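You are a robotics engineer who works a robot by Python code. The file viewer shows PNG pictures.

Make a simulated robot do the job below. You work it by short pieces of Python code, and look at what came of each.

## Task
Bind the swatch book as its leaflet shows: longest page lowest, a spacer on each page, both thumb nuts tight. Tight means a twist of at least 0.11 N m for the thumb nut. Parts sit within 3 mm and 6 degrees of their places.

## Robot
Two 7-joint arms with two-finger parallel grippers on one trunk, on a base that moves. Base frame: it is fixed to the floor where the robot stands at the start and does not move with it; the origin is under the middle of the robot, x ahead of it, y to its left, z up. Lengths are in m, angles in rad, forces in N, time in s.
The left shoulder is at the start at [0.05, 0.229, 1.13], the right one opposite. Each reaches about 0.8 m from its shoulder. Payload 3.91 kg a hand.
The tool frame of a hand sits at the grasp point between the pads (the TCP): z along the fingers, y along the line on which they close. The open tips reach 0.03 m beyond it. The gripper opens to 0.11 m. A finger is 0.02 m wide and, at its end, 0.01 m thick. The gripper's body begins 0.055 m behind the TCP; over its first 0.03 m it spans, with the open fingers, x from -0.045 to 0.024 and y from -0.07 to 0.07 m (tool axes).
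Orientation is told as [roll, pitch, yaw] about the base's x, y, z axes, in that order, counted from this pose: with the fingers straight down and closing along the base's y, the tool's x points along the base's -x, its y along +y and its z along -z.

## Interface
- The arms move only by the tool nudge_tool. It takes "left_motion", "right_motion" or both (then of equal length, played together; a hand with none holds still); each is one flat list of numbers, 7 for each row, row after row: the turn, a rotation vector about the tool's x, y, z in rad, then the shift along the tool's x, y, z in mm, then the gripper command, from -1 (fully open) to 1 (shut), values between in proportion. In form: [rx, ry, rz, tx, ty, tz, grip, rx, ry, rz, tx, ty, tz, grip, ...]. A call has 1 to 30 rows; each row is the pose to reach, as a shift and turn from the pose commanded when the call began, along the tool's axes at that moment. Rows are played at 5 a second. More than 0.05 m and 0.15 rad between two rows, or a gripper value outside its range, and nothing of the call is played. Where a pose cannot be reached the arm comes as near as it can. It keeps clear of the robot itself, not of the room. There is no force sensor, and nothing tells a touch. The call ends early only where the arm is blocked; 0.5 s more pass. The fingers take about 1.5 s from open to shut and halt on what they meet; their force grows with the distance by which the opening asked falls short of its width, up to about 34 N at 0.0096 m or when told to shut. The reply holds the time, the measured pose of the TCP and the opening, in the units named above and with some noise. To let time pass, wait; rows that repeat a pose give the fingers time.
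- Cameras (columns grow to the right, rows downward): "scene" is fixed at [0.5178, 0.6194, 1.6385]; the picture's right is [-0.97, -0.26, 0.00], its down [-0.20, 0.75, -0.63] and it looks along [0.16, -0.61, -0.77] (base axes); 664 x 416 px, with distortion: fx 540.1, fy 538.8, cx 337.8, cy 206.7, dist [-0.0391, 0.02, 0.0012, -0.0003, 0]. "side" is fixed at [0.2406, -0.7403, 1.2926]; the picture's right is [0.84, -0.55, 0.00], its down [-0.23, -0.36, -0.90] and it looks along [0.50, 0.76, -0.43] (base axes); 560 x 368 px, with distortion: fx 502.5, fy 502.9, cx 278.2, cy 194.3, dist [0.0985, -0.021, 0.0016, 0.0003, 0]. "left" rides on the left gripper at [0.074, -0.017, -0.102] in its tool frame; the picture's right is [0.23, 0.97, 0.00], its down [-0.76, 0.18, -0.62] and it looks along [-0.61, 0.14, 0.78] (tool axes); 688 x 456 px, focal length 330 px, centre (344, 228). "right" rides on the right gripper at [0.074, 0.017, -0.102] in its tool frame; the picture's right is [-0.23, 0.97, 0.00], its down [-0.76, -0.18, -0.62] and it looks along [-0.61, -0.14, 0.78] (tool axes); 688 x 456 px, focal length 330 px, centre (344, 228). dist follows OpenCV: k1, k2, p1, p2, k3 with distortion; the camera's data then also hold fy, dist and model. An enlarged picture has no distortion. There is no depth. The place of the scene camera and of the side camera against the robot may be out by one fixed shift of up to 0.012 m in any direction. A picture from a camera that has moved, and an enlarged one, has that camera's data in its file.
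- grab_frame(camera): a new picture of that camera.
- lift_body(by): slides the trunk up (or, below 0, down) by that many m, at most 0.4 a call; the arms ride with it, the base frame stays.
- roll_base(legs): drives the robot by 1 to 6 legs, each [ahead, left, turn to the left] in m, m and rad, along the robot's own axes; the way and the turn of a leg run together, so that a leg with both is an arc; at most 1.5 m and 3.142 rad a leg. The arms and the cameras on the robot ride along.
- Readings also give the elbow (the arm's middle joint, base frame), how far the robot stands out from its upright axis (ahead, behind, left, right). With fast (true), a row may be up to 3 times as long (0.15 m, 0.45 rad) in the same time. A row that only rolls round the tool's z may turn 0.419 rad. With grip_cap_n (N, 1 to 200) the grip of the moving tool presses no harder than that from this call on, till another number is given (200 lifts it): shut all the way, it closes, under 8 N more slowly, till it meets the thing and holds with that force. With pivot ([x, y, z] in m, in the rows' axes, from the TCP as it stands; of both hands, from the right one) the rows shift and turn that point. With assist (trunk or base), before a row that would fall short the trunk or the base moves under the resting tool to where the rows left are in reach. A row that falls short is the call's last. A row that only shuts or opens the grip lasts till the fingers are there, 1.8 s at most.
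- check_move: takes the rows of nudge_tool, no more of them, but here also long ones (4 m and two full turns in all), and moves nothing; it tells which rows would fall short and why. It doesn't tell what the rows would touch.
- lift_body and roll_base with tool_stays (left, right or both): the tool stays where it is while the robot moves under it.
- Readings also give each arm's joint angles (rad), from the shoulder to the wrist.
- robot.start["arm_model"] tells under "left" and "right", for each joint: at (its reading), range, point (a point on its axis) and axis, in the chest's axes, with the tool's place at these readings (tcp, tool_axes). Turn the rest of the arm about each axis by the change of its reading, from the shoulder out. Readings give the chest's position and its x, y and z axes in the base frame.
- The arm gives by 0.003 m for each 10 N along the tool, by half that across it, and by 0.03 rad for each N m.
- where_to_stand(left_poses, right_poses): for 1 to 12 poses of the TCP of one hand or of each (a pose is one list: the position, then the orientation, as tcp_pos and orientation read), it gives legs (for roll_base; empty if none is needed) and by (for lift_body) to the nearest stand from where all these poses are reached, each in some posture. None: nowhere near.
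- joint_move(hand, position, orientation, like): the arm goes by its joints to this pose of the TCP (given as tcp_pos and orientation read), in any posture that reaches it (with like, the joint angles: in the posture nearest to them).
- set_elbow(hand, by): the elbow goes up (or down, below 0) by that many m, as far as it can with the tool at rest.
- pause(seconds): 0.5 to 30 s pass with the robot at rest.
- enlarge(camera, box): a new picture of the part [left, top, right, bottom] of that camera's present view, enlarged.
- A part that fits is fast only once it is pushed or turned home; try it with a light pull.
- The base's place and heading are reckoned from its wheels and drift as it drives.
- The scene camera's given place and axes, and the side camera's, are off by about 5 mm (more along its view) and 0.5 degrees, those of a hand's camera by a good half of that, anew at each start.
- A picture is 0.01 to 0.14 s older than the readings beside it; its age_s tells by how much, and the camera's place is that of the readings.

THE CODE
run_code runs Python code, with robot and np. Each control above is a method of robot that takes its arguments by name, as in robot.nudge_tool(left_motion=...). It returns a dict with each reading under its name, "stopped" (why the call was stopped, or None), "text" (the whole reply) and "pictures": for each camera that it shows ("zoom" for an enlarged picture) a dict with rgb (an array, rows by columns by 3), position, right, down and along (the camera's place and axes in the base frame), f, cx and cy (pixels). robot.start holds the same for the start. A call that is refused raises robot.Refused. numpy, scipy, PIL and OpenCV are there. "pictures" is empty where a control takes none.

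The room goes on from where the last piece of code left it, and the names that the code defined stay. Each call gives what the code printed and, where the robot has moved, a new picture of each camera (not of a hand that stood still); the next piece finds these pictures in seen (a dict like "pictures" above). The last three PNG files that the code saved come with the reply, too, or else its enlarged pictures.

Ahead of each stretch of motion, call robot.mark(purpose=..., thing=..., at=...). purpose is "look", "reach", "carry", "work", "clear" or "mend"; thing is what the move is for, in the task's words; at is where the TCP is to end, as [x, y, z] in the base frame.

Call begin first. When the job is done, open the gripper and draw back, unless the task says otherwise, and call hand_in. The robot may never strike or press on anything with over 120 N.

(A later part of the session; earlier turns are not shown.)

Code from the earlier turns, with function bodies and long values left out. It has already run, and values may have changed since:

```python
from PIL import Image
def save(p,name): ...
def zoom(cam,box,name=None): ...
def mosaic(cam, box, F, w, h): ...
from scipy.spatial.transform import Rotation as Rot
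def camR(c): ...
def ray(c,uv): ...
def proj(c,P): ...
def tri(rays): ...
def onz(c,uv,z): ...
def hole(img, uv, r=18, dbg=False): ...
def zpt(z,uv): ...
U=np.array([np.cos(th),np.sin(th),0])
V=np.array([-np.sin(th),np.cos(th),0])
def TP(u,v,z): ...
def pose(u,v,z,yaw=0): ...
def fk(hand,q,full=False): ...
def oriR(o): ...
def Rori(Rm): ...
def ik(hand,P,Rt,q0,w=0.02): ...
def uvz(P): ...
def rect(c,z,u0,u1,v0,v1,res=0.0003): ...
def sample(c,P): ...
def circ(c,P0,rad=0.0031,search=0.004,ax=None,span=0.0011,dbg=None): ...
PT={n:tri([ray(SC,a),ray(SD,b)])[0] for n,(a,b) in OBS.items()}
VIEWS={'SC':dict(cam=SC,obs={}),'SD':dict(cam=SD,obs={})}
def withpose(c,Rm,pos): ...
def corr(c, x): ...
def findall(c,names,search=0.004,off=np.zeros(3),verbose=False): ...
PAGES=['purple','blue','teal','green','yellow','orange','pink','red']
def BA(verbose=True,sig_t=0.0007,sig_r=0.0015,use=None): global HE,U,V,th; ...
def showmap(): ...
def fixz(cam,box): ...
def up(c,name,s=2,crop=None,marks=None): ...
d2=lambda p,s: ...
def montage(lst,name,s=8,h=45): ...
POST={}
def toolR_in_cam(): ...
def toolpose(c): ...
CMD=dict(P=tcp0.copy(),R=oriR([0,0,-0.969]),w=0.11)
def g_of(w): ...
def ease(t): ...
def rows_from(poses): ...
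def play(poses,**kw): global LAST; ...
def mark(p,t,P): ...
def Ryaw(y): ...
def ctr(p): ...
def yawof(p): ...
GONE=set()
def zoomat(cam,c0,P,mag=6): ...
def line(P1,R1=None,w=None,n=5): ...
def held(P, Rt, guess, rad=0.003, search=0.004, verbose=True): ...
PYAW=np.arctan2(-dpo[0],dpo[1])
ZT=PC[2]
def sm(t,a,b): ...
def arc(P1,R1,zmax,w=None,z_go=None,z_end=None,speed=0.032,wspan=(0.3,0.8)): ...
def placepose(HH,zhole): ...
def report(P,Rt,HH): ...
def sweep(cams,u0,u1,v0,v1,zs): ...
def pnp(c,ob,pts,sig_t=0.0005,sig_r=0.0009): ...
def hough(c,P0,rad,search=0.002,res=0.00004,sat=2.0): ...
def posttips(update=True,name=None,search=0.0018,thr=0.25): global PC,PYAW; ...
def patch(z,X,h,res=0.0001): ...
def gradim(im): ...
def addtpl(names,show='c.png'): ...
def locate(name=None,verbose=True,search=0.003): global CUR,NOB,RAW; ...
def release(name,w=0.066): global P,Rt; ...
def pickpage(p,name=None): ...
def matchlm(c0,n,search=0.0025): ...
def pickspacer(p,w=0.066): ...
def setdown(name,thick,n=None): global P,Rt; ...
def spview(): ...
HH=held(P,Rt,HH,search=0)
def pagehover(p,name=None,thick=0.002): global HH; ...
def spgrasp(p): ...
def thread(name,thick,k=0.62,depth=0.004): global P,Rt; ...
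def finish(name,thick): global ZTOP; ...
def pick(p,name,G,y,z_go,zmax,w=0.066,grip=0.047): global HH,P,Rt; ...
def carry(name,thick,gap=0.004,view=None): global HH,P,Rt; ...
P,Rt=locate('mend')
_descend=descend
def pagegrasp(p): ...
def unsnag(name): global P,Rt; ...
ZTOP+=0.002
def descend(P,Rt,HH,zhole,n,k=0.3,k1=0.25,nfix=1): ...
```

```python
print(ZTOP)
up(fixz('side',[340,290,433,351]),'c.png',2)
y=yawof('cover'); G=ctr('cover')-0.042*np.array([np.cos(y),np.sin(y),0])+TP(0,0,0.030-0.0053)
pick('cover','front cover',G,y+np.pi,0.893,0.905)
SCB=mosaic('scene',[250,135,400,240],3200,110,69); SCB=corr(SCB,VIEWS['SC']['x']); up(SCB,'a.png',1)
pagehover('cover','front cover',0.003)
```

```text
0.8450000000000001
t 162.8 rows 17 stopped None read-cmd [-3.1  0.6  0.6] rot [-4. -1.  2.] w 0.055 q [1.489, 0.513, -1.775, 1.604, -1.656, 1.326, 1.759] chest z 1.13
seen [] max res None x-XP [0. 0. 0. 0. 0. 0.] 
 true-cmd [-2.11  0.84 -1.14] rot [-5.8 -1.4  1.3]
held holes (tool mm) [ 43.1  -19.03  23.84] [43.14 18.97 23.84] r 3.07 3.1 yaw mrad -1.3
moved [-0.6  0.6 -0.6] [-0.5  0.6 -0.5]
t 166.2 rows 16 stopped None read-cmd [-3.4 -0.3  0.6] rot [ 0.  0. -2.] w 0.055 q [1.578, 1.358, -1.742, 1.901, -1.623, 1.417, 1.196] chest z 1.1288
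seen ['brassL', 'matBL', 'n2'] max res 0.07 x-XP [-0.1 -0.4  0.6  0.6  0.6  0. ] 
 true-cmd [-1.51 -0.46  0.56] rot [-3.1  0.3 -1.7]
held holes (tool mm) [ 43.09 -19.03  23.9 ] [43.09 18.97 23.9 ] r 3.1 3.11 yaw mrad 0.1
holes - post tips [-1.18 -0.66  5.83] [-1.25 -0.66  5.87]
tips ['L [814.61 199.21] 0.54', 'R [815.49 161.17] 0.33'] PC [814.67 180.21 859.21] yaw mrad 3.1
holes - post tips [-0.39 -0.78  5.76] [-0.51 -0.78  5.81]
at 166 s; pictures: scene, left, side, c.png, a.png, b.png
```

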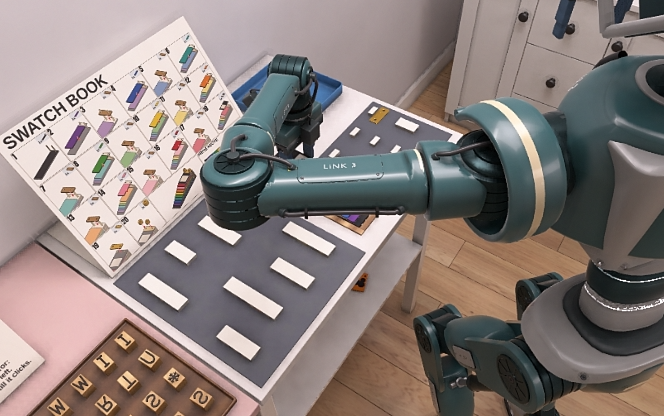

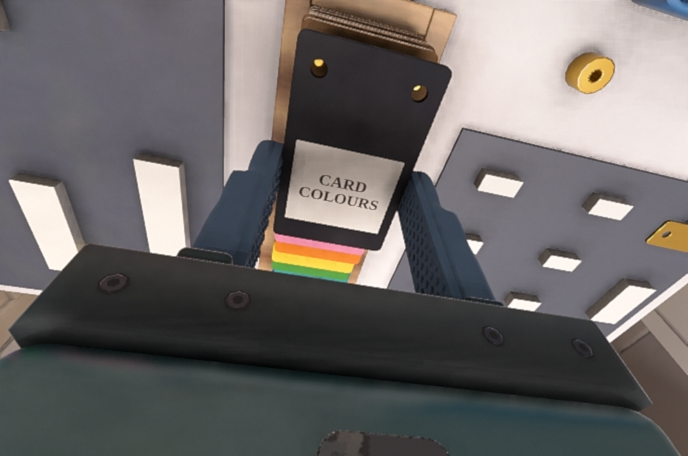

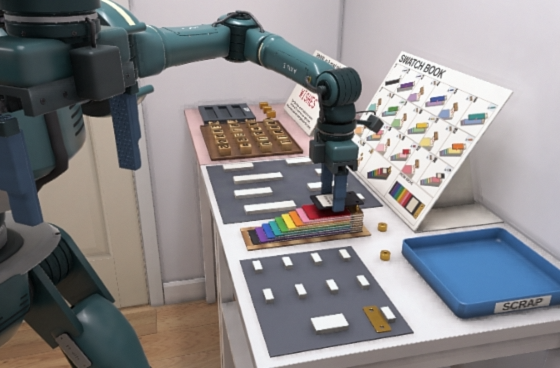

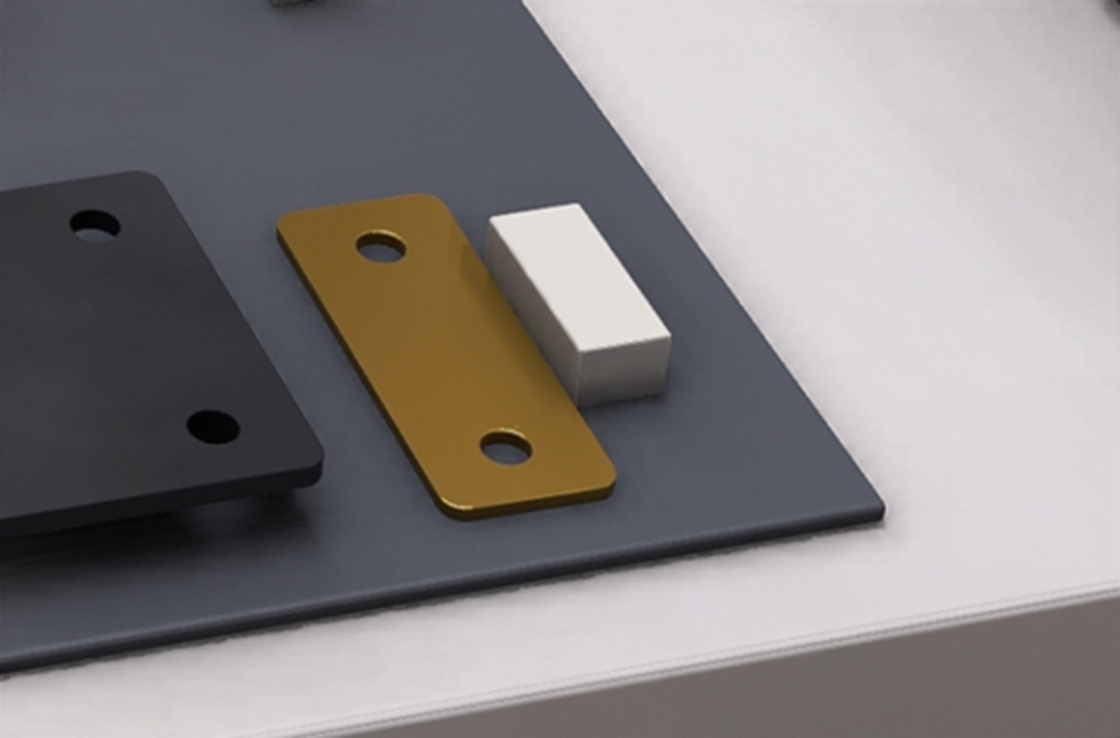

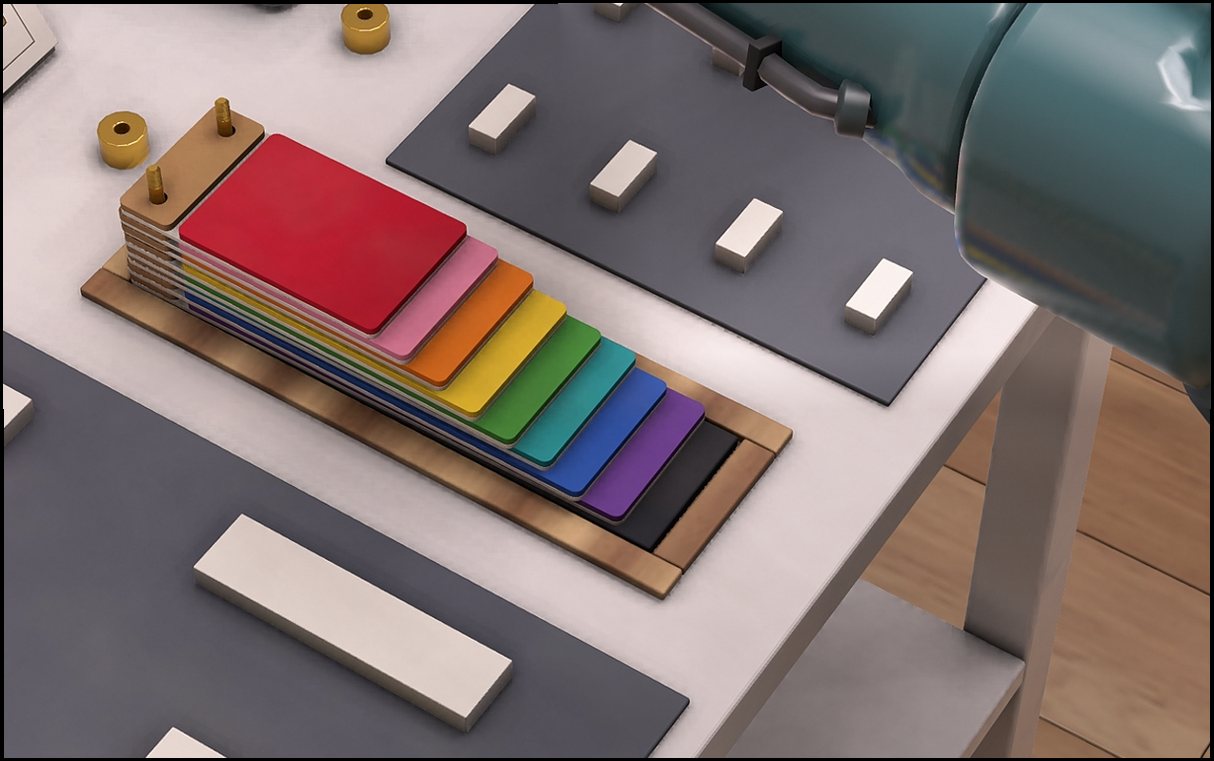

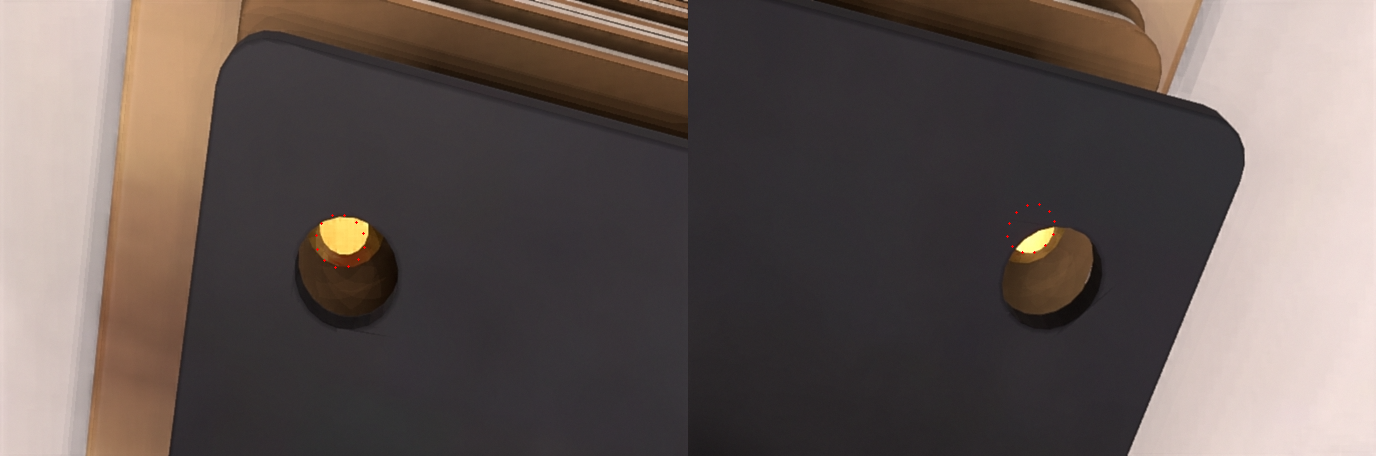

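```python
PC=TP(0.81547,0.18012,ZT); e=np.array([-np.sin(PYAW),np.cos(PYAW),0])*0.019; POST['postL']=PC+e; POST['postR']=PC-e
report(P,Rt,HH)
ims=[]
for i,p in enumerate(PAGES):
    z=0.810+0.005*i; L=0.1985-0.0135*i; ue=0.8155+0.011-L
    im=rect(SCB,z,ue-0.004,ue+0.012,0.145,0.215,0.0001).copy()
    for vv in (0.18+0.028,0.18-0.028): x=int((0.215-vv)/0.0001); im[:,x]=(255,255,255)
    im[int(0.012/0.0001),:]=(255,255,255); ims.append(im[:160,:700])
Image.fromarray(np.hstack([np.vstack(ims[:4]),np.vstack(ims[4:])])).save('a.png')
```

```text
holes - post tips [-1.19 -0.69  5.76] [-1.31 -0.69  5.81]
at 166 s; pictures: a.png
```

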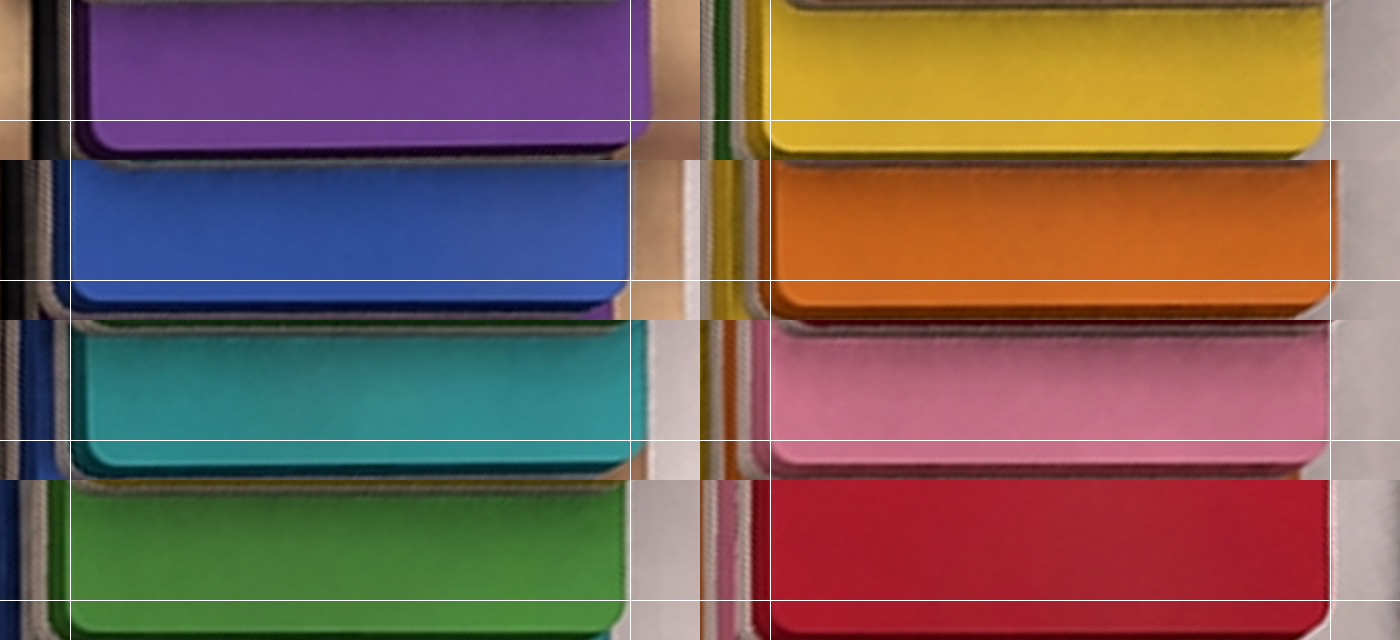

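```python
MEANE=np.array([-0.0006,0.0002,0.0004])
finish('front cover',0.003)
```

```text
sideways [0.8  0.28] [0.66 0.18] down -13.0
t 167.4 rows 5 stopped None read-cmd [-2.8 -0.4  1.6] rot [-3. -5. -2.] w 0.055 q [1.583, 1.349, -1.791, 1.892, -1.642, 1.372, 1.203] chest z 1.1303
seen ['brassL', 'matBL', 'n2'] max res 0.09 x-XP [ 0.2 -1.6  1.   0.2 -0.1  0.6] 
 true-cmd [-1.64 -1.18  2.16] rot [-0.9 -7.1 -1.3]
holes - post tips [-0.53 -0.91 -5.27] [-0.56 -0.91 -5.31]
tips ['L [815.45 198.96] 0.93', 'R [815.57 160.88] 0.95'] PC [815.47 180.12 859.21] yaw mrad 3.1
threaded True z error 2.2
t 169.3 rows 1 stopped None read-cmd [-2.8 -0.   0.1] rot [ 3.  3. -5.] w 0.0658 q [1.58, 1.347, -1.791, 1.887, -1.634, 1.374, 1.196] chest z 1.1301
seen ['matBL', 'n2'] max res 0.08 x-XP [-0.  -0.3 -0.1 -0.9  0.1 -0.1] 
 true-cmd [-1.75 -0.8  -0.19] rot [ 1.2  5.2 -1.9]
tips ['L [815.49 198.68] 0.92', 'R [815.61 160.76] 0.95'] PC [815.55 179.72 859.21] yaw mrad 3.1
at 169 s; pictures: scene, left, side, b.png, a.png
```

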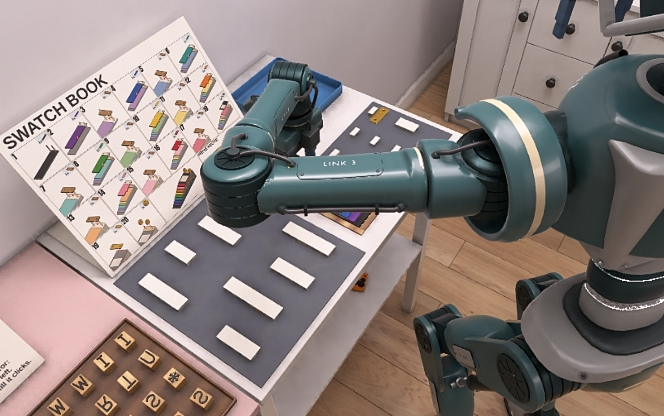

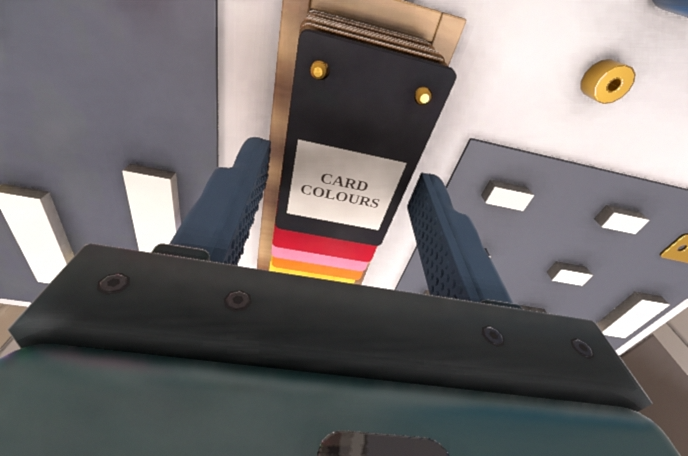

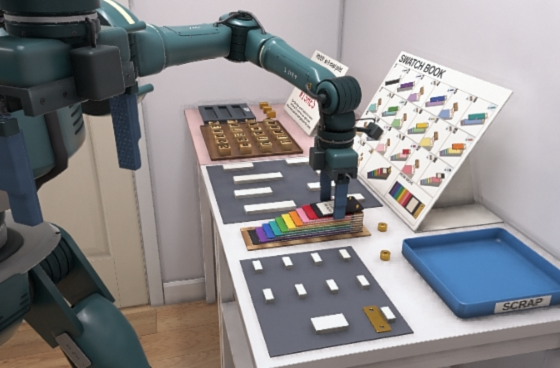

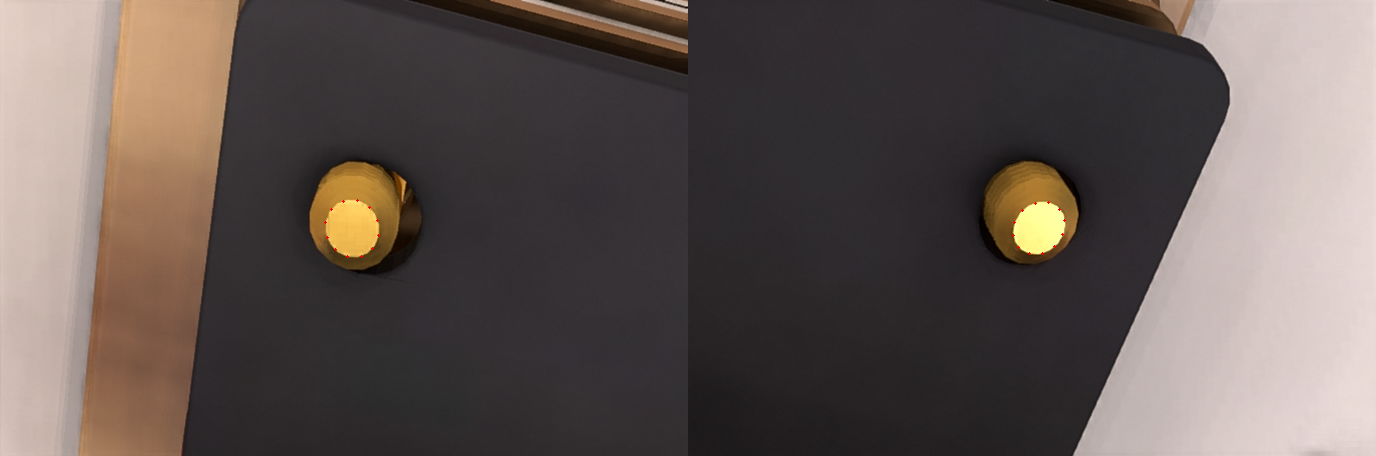

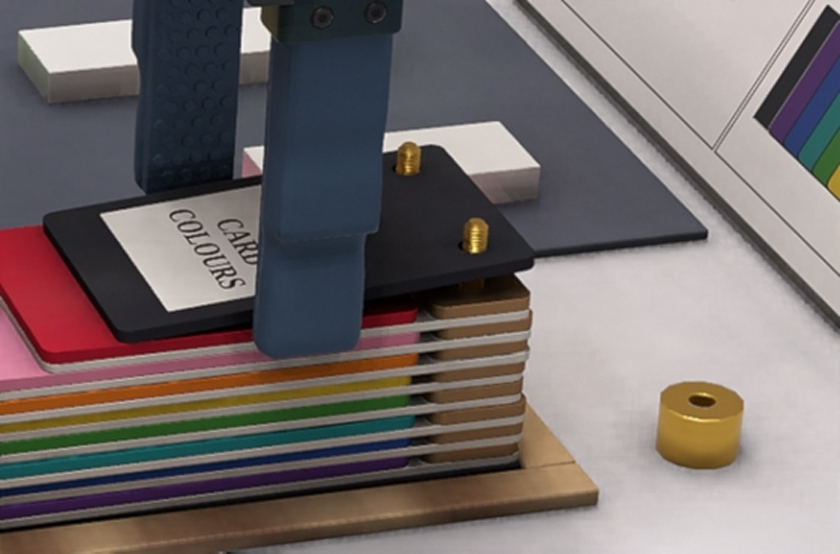

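```python
P0=CMD['P'].copy(); print('tips z',(P+Rt[:,2]*0.03)[2], uvz(P)*1000)
Q=PC+TP(-0.0235,-0.0004,0)-TP(*MEANE); Q[2]=0
def at(du,dv,ztip): return Q+TP(du,dv,ztip+0.030-MEANE[2])
R1=CMD['R']
ps=[(P0+[0,0,0.004],R1,0.066),(P0+(at(0,0,0.857)-P0)*np.array([0.25,0.25,0.95]),R1,0.066),(P0+(at(0,0,0.859)-P0)*np.array([0.65,0.65,1]),R1,0.052),
    (at(-0.001,0,0.859),R1,0.038),(at(0,0,0.8575),R1,0.026),(at(0,0,0.855),R1,0.024),(at(0,0,0.8525),R1,0.024),(at(0,0,0.8508),R1,0.024),
    (at(0.0003,0.0004,0.8506),R1,0.024),(at(0.0007,0.0009,0.8506),R1,0.024),(at(0.0011,0.0014,0.8506),R1,0.024),(at(0.0014,0.0018,0.8506),R1,0.024)]
mark('mend','front cover',ps[-1][0]); play(ps)
P,Rt=locate('mend'); posttips(name='b.png',thr=0.45,update=False); print('tips z',(P+Rt[:,2]*0.03)[2])
up(fixz('side',[290,180,383,241]),'a.png',1.5)
```

```text
tips z 0.8451645404849086 [771.5522 179.4299 875.164 ]
t 172.2 rows 12 stopped None read-cmd [-1.6  1.3  0.6] rot [-6.  4. -3.] w 0.0239 q [1.576, 1.326, -1.768, 1.798, -1.611, 1.382, 1.126] chest z 1.13
seen ['brassL', 'n2'] max res 0.11 x-XP [-0.1 -0.3  1.   0.9  0.7 -0.2] 
 true-cmd [0.34 1.13 0.37] rot [-5.9  2.5 -1.9]
tips ['L [815.57 199.2 ] 0.73', 'R [815.61 161.12] 0.91'] PC [815.55 179.72 859.21] yaw mrad 3.1
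tips z 0.8505677640988516
at 172 s; pictures: scene, left, side, b.png, a.png
```

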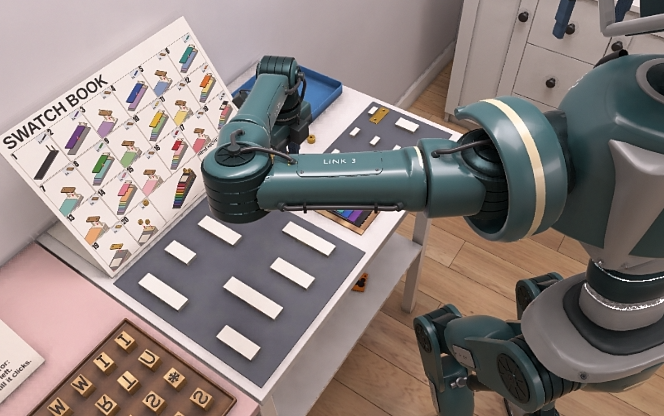

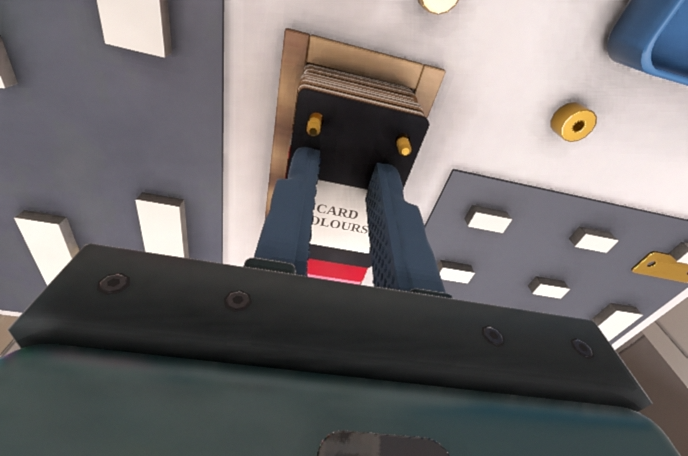

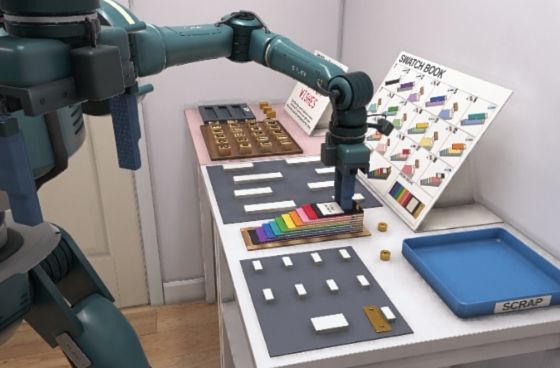

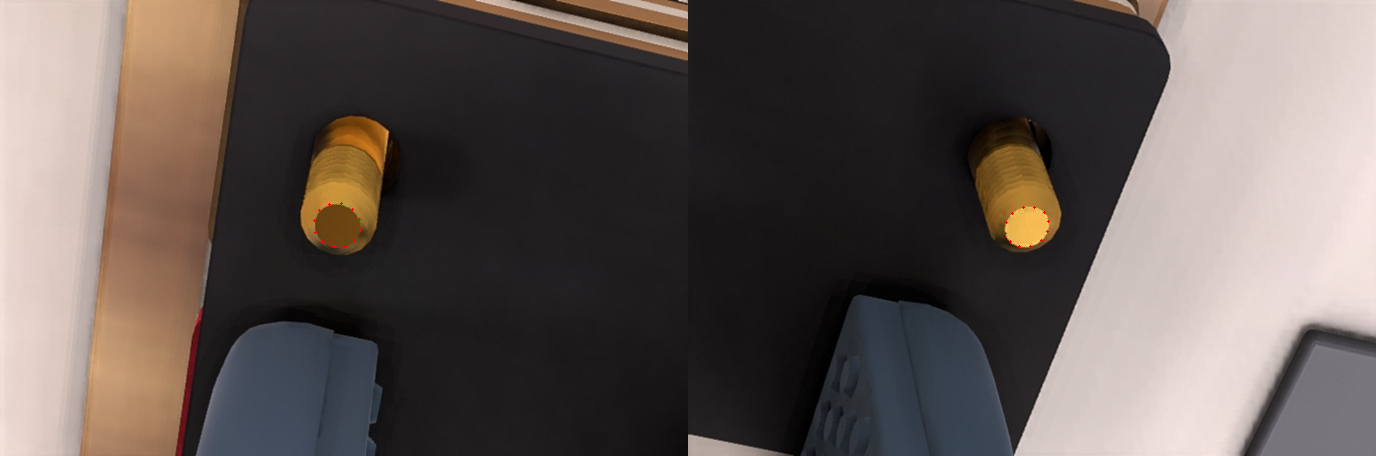

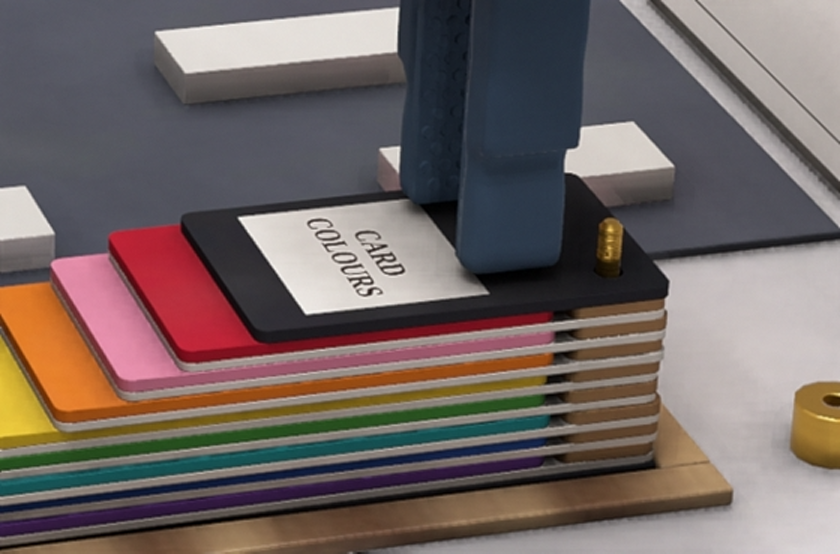

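```python
ZTOP=0.848
posttips(thr=0.45)
y=yawof('brass'); G=ctr('brass').copy(); G[2]=0.8035+0.030-0.0012
G=G-TP(-0.0006,0.0005,-0.0002)
BR=Rot.from_rotvec(U*0.003).as_matrix()
ps=arc(G+[0,0,0.005],BR@Ryaw(y+np.pi),0.905,w=0.065,z_go=0.896,z_end=G[2]+0.026,speed=0.028,wspan=(0.1,0.6))
ps[-1]=(G+[0,0,0.0035],ps[-1][1],ps[-1][2]); ps+= [(G+[0,0,0.001],ps[-1][1],0.065),(G,ps[-1][1],0.065)]
print(robot.check_move(left_motion=rows_from(ps))['text'])
mark('reach','brass plate',G); play(ps)
P,Rt=locate('brass')
print('tips z',[(P+Rt@[x_,y_,0.03])[2].round(5) for x_ in (-0.01,0.01) for y_ in (-0.0325,0.0325)], 'plate in tool',(Rt.T@(ctr('brass')-P)*1000).round(2))
up(fixz('side',[335,285,428,346]),'a.png',2)
up(zoom('left',[230,100,460,250]),'b.png',2)
```

```text
tips ['L [815.57 199.2 ] 0.73', 'R [815.61 161.12] 0.90'] PC [815.59 180.16 859.21] yaw mrad 2.0
every row is in reach
t 175.9 rows 17 stopped None read-cmd [-2.4  2.8  1.4] rot [-1.  1.  2.] w 0.0652 q [1.477, 0.501, -1.768, 1.318, -1.592, 1.318, 1.461] chest z 1.1296
seen [] max res None x-XP [0. 0. 0. 0. 0. 0.] 
 true-cmd [-1.39  2.52  1.06] rot [-2.3  0.7 -0.3]
tips z [np.float64(0.80359), np.float64(0.80355), np.float64(0.80358), np.float64(0.80353)] plate in tool [ 0.84  2.03 28.6 ]
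at 176 s; pictures: scene, left, side, a.png, b.png
```

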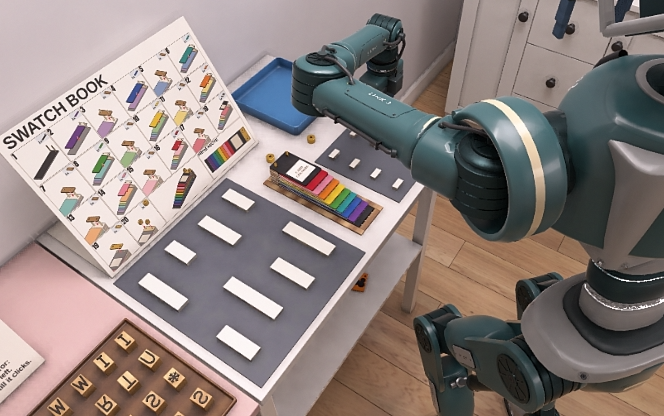

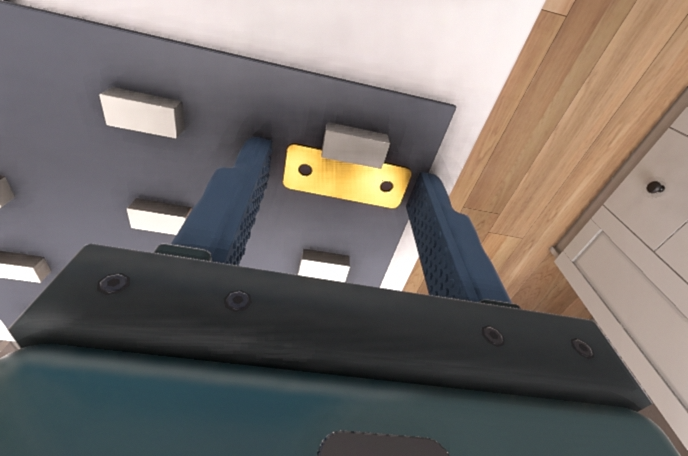

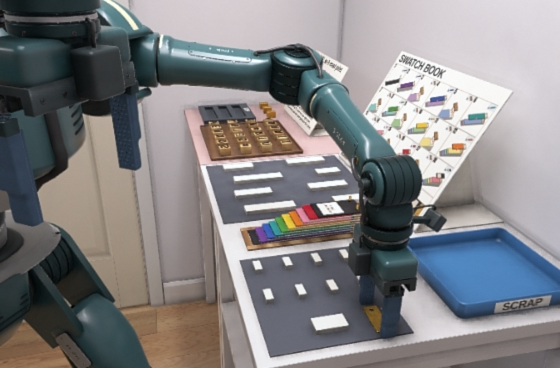

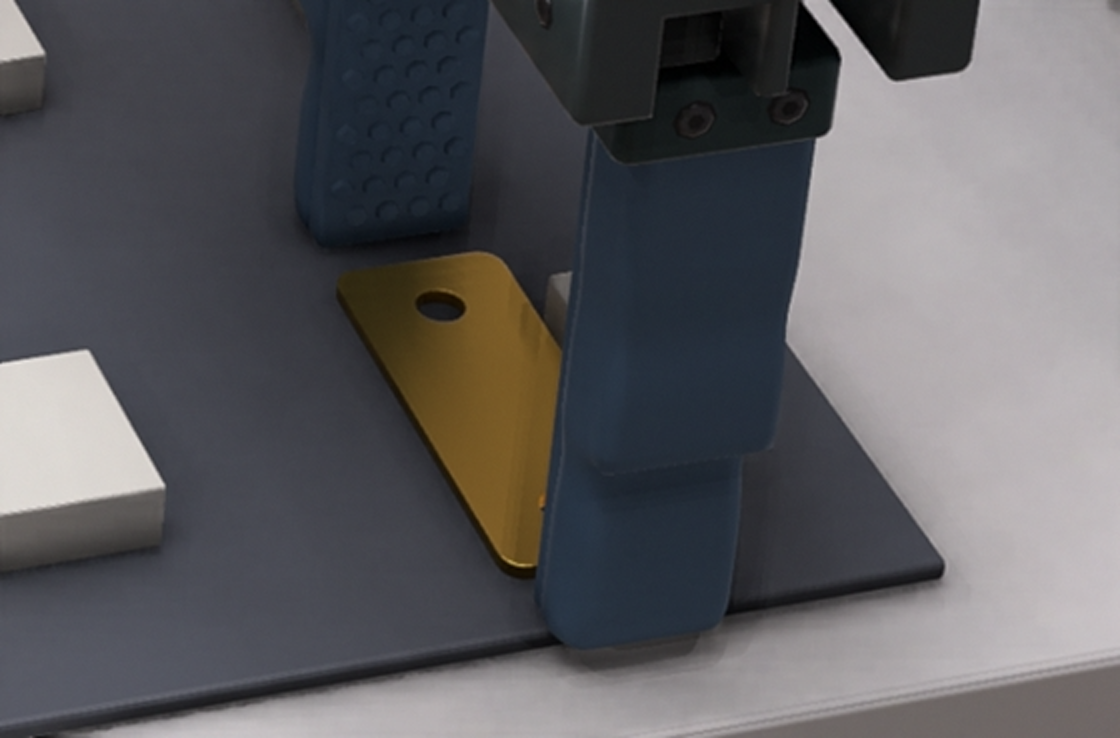

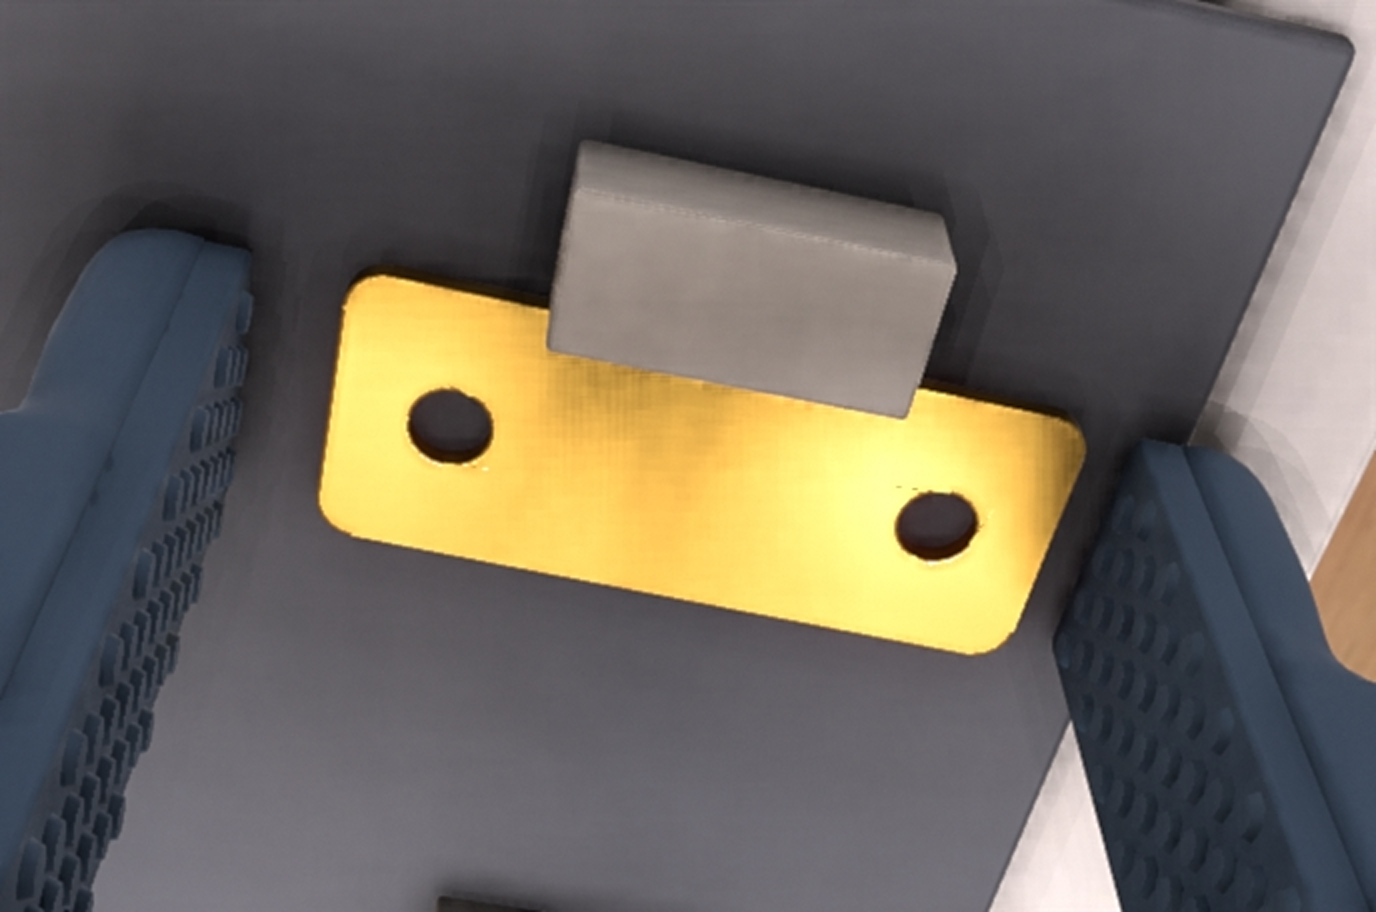

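```python
HB=held(P,Rt,{s_:Rt.T@(PT['brass'+s_]-P) for s_ in 'LR'},rad=0.0031)
z=corr(zoom('left',[230,100,460,250]),CUR['x'])
for s_ in 'LR':
    Q=PT['brass'+s_]; zz=corr(zoomat('left',CUR,Q),CUR['x']); print([ (r_,(Rt.T@(hough(zz,Q,r_,0.002)[0]-P)*1000).round(2),round(hough(zz,Q,r_,0.002)[1],2)) for r_ in (0.003,0.0031,0.0032,0.0033)])
# the left pad's tip corners as the side camera sees them
zs_=fixz('side',[335,285,428,346])
for px_ in ((322,247),(467,231)):
    o,d=ray(zs_,d2(px_,2)); vv=uvz(P+Rt@[0,-0.0335,0.03])[1]; X=o+d*(vv-o@V)/(d@V); print(uvz(X)*1000)
```

```text
held holes (tool mm) [ -0.38 -17.52  28.43] [-0.4  20.48 28.43] r 3.25 3.25 yaw mrad 0.6
[(0.003, array([ -0.53, -17.55,  28.63]), 0.79), (0.0031, array([ -0.57, -17.55,  28.63]), 0.88), (0.0032, array([ -0.49, -17.47,  28.63]), 0.88), (0.0033, array([ -0.45, -17.51,  28.63]), 0.86)]
[(0.003, array([-0.52, 20.57, 28.56]), 0.83), (0.0031, array([-0.56, 20.57, 28.56]), 0.9), (0.0032, array([-0.56, 20.49, 28.56]), 0.88), (0.0033, array([-0.44, 20.49, 28.56]), 0.84)]
[738.2492 -55.7009 803.0227]
[757.8923 -55.7009 801.95  ]
at 176 s; pictures: 1207_zoom.png, 1208_zoom.png, 1209_zoom.png
```

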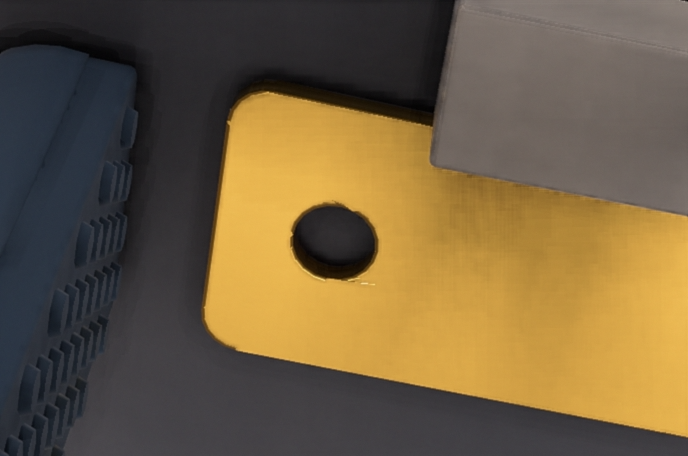

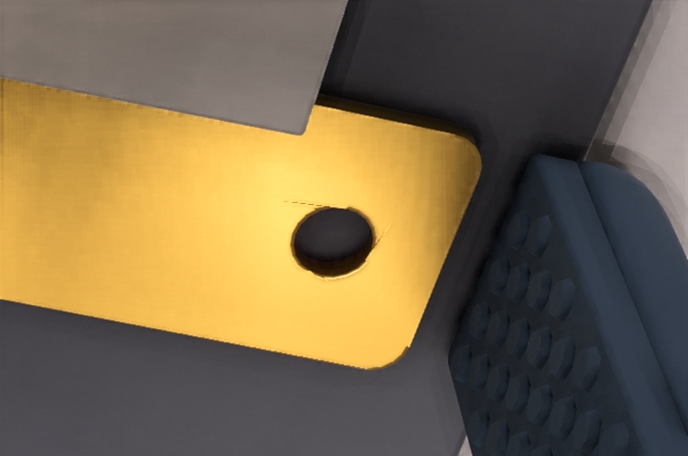

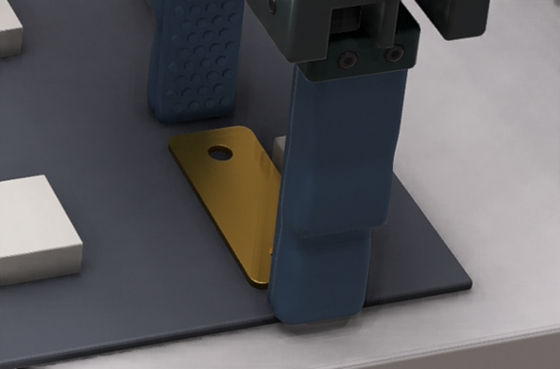

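```python
mark('reach','brass plate',CMD['P']); r=play([(CMD['P'],CMD['R'],0.051)])
GONE.add('brass')
P,Rt=locate('brass')
HH=held(P,Rt,{'L':np.array([-0.0004,-0.019,0.0285]),'R':np.array([-0.0004,0.019,0.0285])},rad=0.0032,search=0.003)
up(fixz('side',[335,285,428,346]),'a.png',1.5)
up(zoom('left',[230,100,460,250]),'b.png',1.5)
```

```text
t 176.5 rows 1 stopped None read-cmd [-2.7  2.4  1.4] rot [-3.  2. -0.] w 0.0555 q [1.477, 0.501, -1.768, 1.318, -1.592, 1.314, 1.461] chest z 1.1297
seen [] max res None x-XP [0. 0. 0. 0. 0. 0.] 
 true-cmd [-1.6   2.14  1.06] rot [-4.4  0.2 -0.6]
held holes (tool mm) [  0.05 -18.99  28.41] [ 0.13 19.01 28.41] r 3.25 3.24 yaw mrad -2.2
at 177 s; pictures: scene, left, side, a.png, b.png
```

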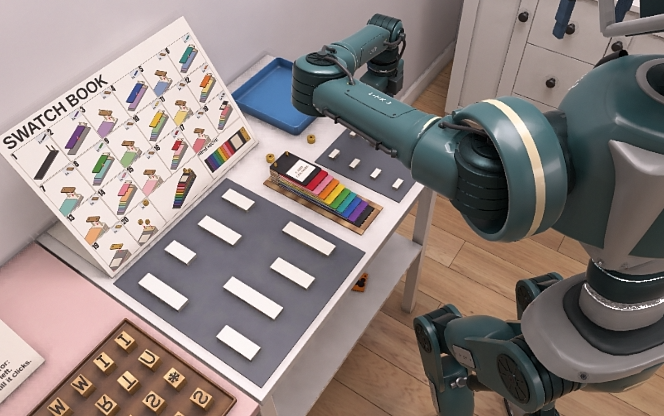

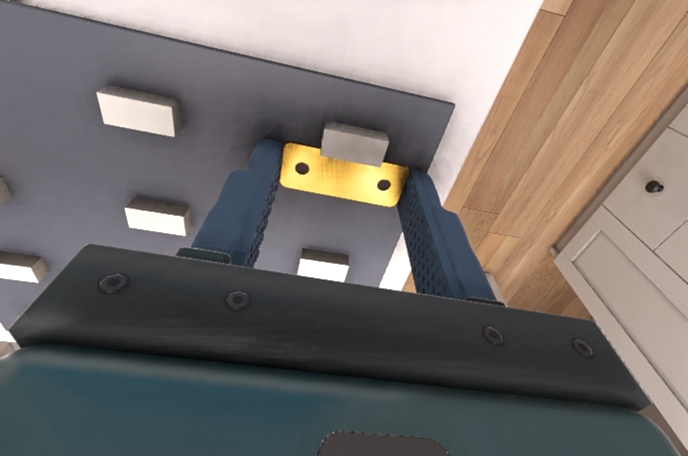

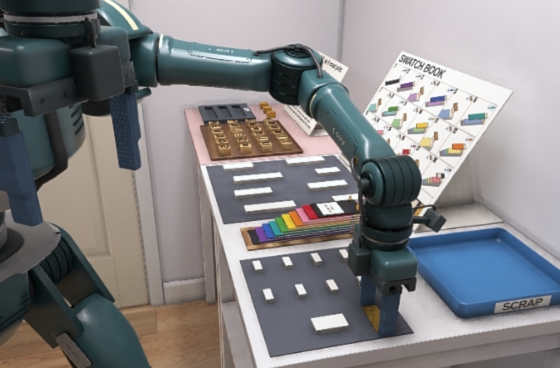

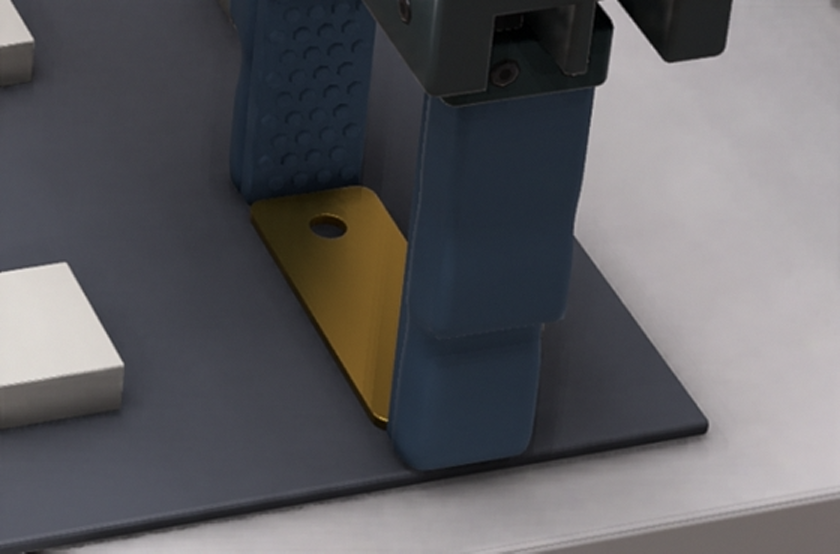

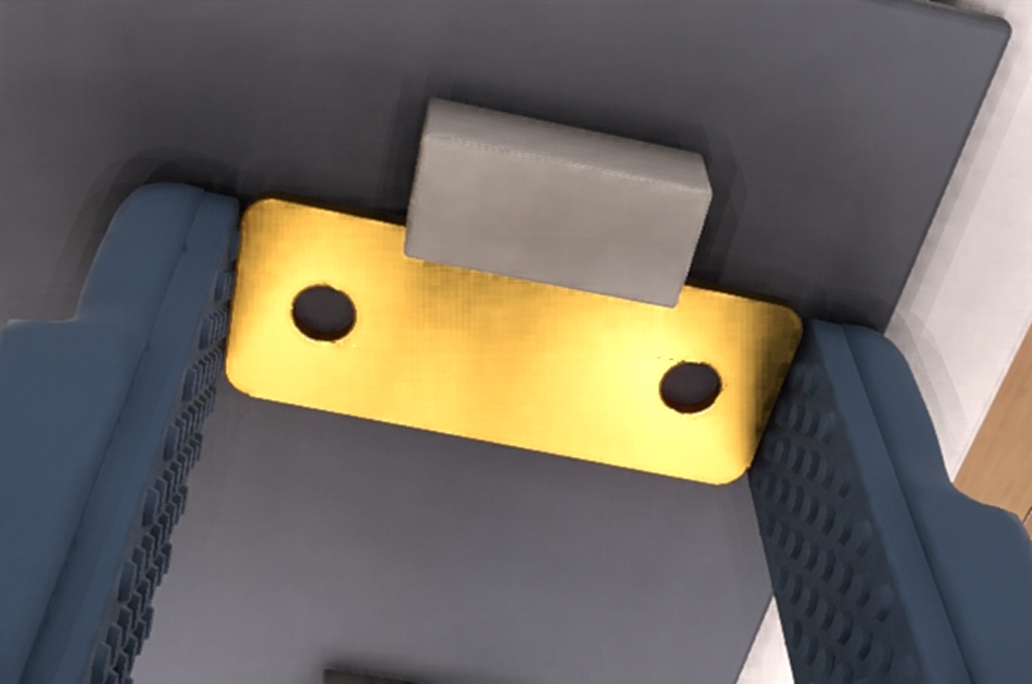

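```python
P0=CMD['P'].copy()
ps=[(P0+TP(du,0,dz),CMD['R'],CMD['w']) for du,dz in ((-0.0008,0.0015),(-0.002,0.004),(-0.003,0.009),(-0.003,0.014))]
mark('carry','brass plate',ps[-1][0]); play(ps)
P,Rt=locate('brass')
H2=held(P,Rt,HH,rad=0.0032,search=0.002)
up(fixz('side',[335,280,428,341]),'a.png',1.5)
up(zoom('left',[230,100,460,250]),'b.png',1.5)
```

```text
t 177.7 rows 4 stopped None read-cmd [-3.  -0.1  0.5] rot [-1.  1.  2.] w 0.0555 q [1.499, 0.508, -1.759, 1.34, -1.581, 1.342, 1.473] chest z 1.1296
seen [] max res None x-XP [0. 0. 0. 0. 0. 0.] 
 true-cmd [-0.89  0.83  1.15] rot [-3.9  0.1  1.6]
held holes (tool mm) [  0.05 -19.01  28.34] [ 0.14 18.99 28.34] r 3.29 3.28 yaw mrad -2.4
at 178 s; pictures: scene, left, side, a.png, b.png
```

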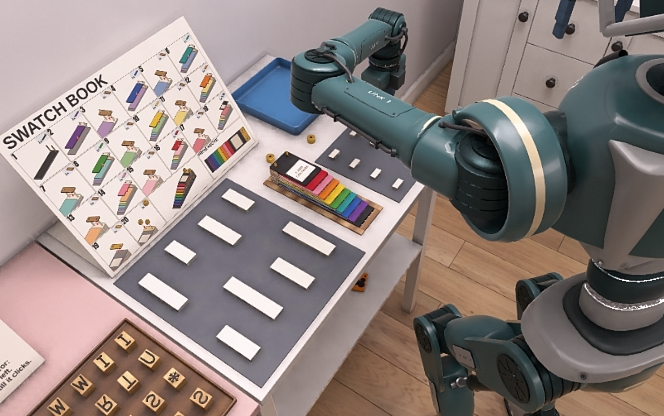

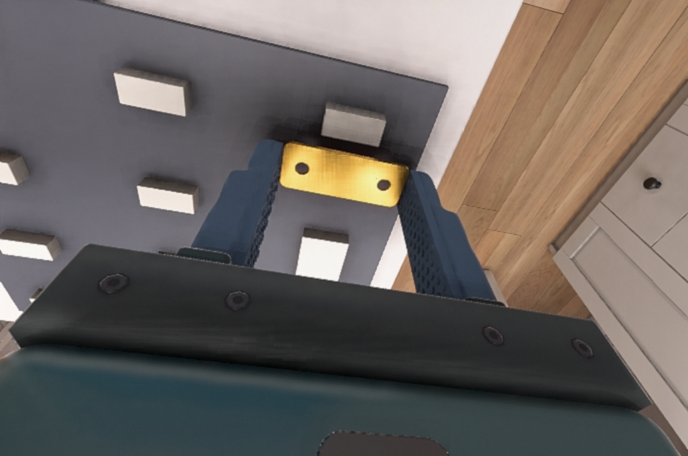

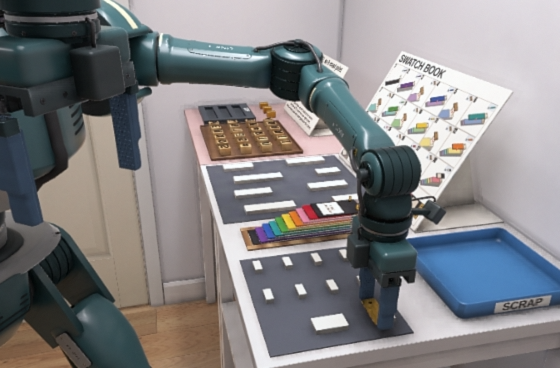

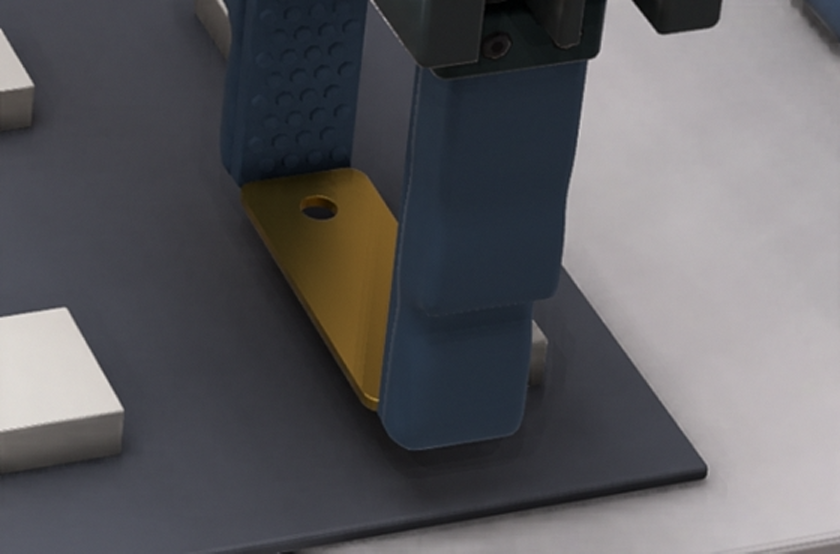

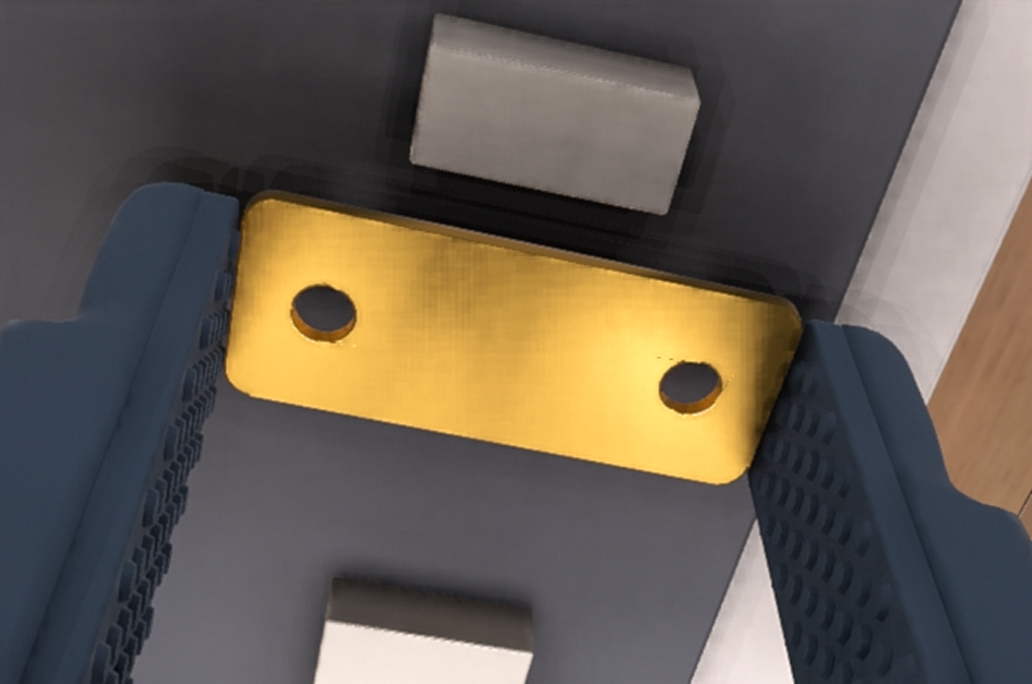

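```python
HH=H2
Pp,Rp=placepose(HH,ZT+0.0015+0.0028); Pp=Pp+TP(0.0006,-0.0003,-0.0003)
ps=arc(Pp+[0,0,0.003],BR@Rp,Pp[2]+0.018,z_go=CMD['P'][2]+0.004,z_end=Pp[2]+0.013,speed=0.024)
ps[-1]=(Pp+[0,0,0.0018],ps[-1][1],ps[-1][2]); ps.append((Pp,ps[-1][1],ps[-1][2]))
mark('carry','brass plate',Pp); play(ps)
P,Rt=locate('brass hover')
H2=held(P,Rt,HH,rad=0.0032,search=0.002)
report(P,Rt,HH); spview()
```

```text
t 181.4 rows 17 stopped None read-cmd [-2.4  1.3  0.7] rot [-0. -0.  1.] w 0.0555 q [1.593, 1.293, -1.745, 1.712, -1.585, 1.421, 1.068] chest z 1.1277
seen ['crL', 'crR', 'n1', 'n2'] max res 0.05 x-XP [-0.1 -0.3  0.5 -0.1  0.1  0.1] 
 true-cmd [-0.67  1.57  0.42] rot [-1.9  4.2  2.2]
held holes (tool mm) [  0.04 -18.97  28.4 ] [ 0.15 19.03 28.4 ] r 3.28 3.26 yaw mrad -2.9
holes - post tips [-0.23  1.31  4.44] [-0.15  1.31  4.39]
at 181 s; pictures: scene, left, side, b.png
```

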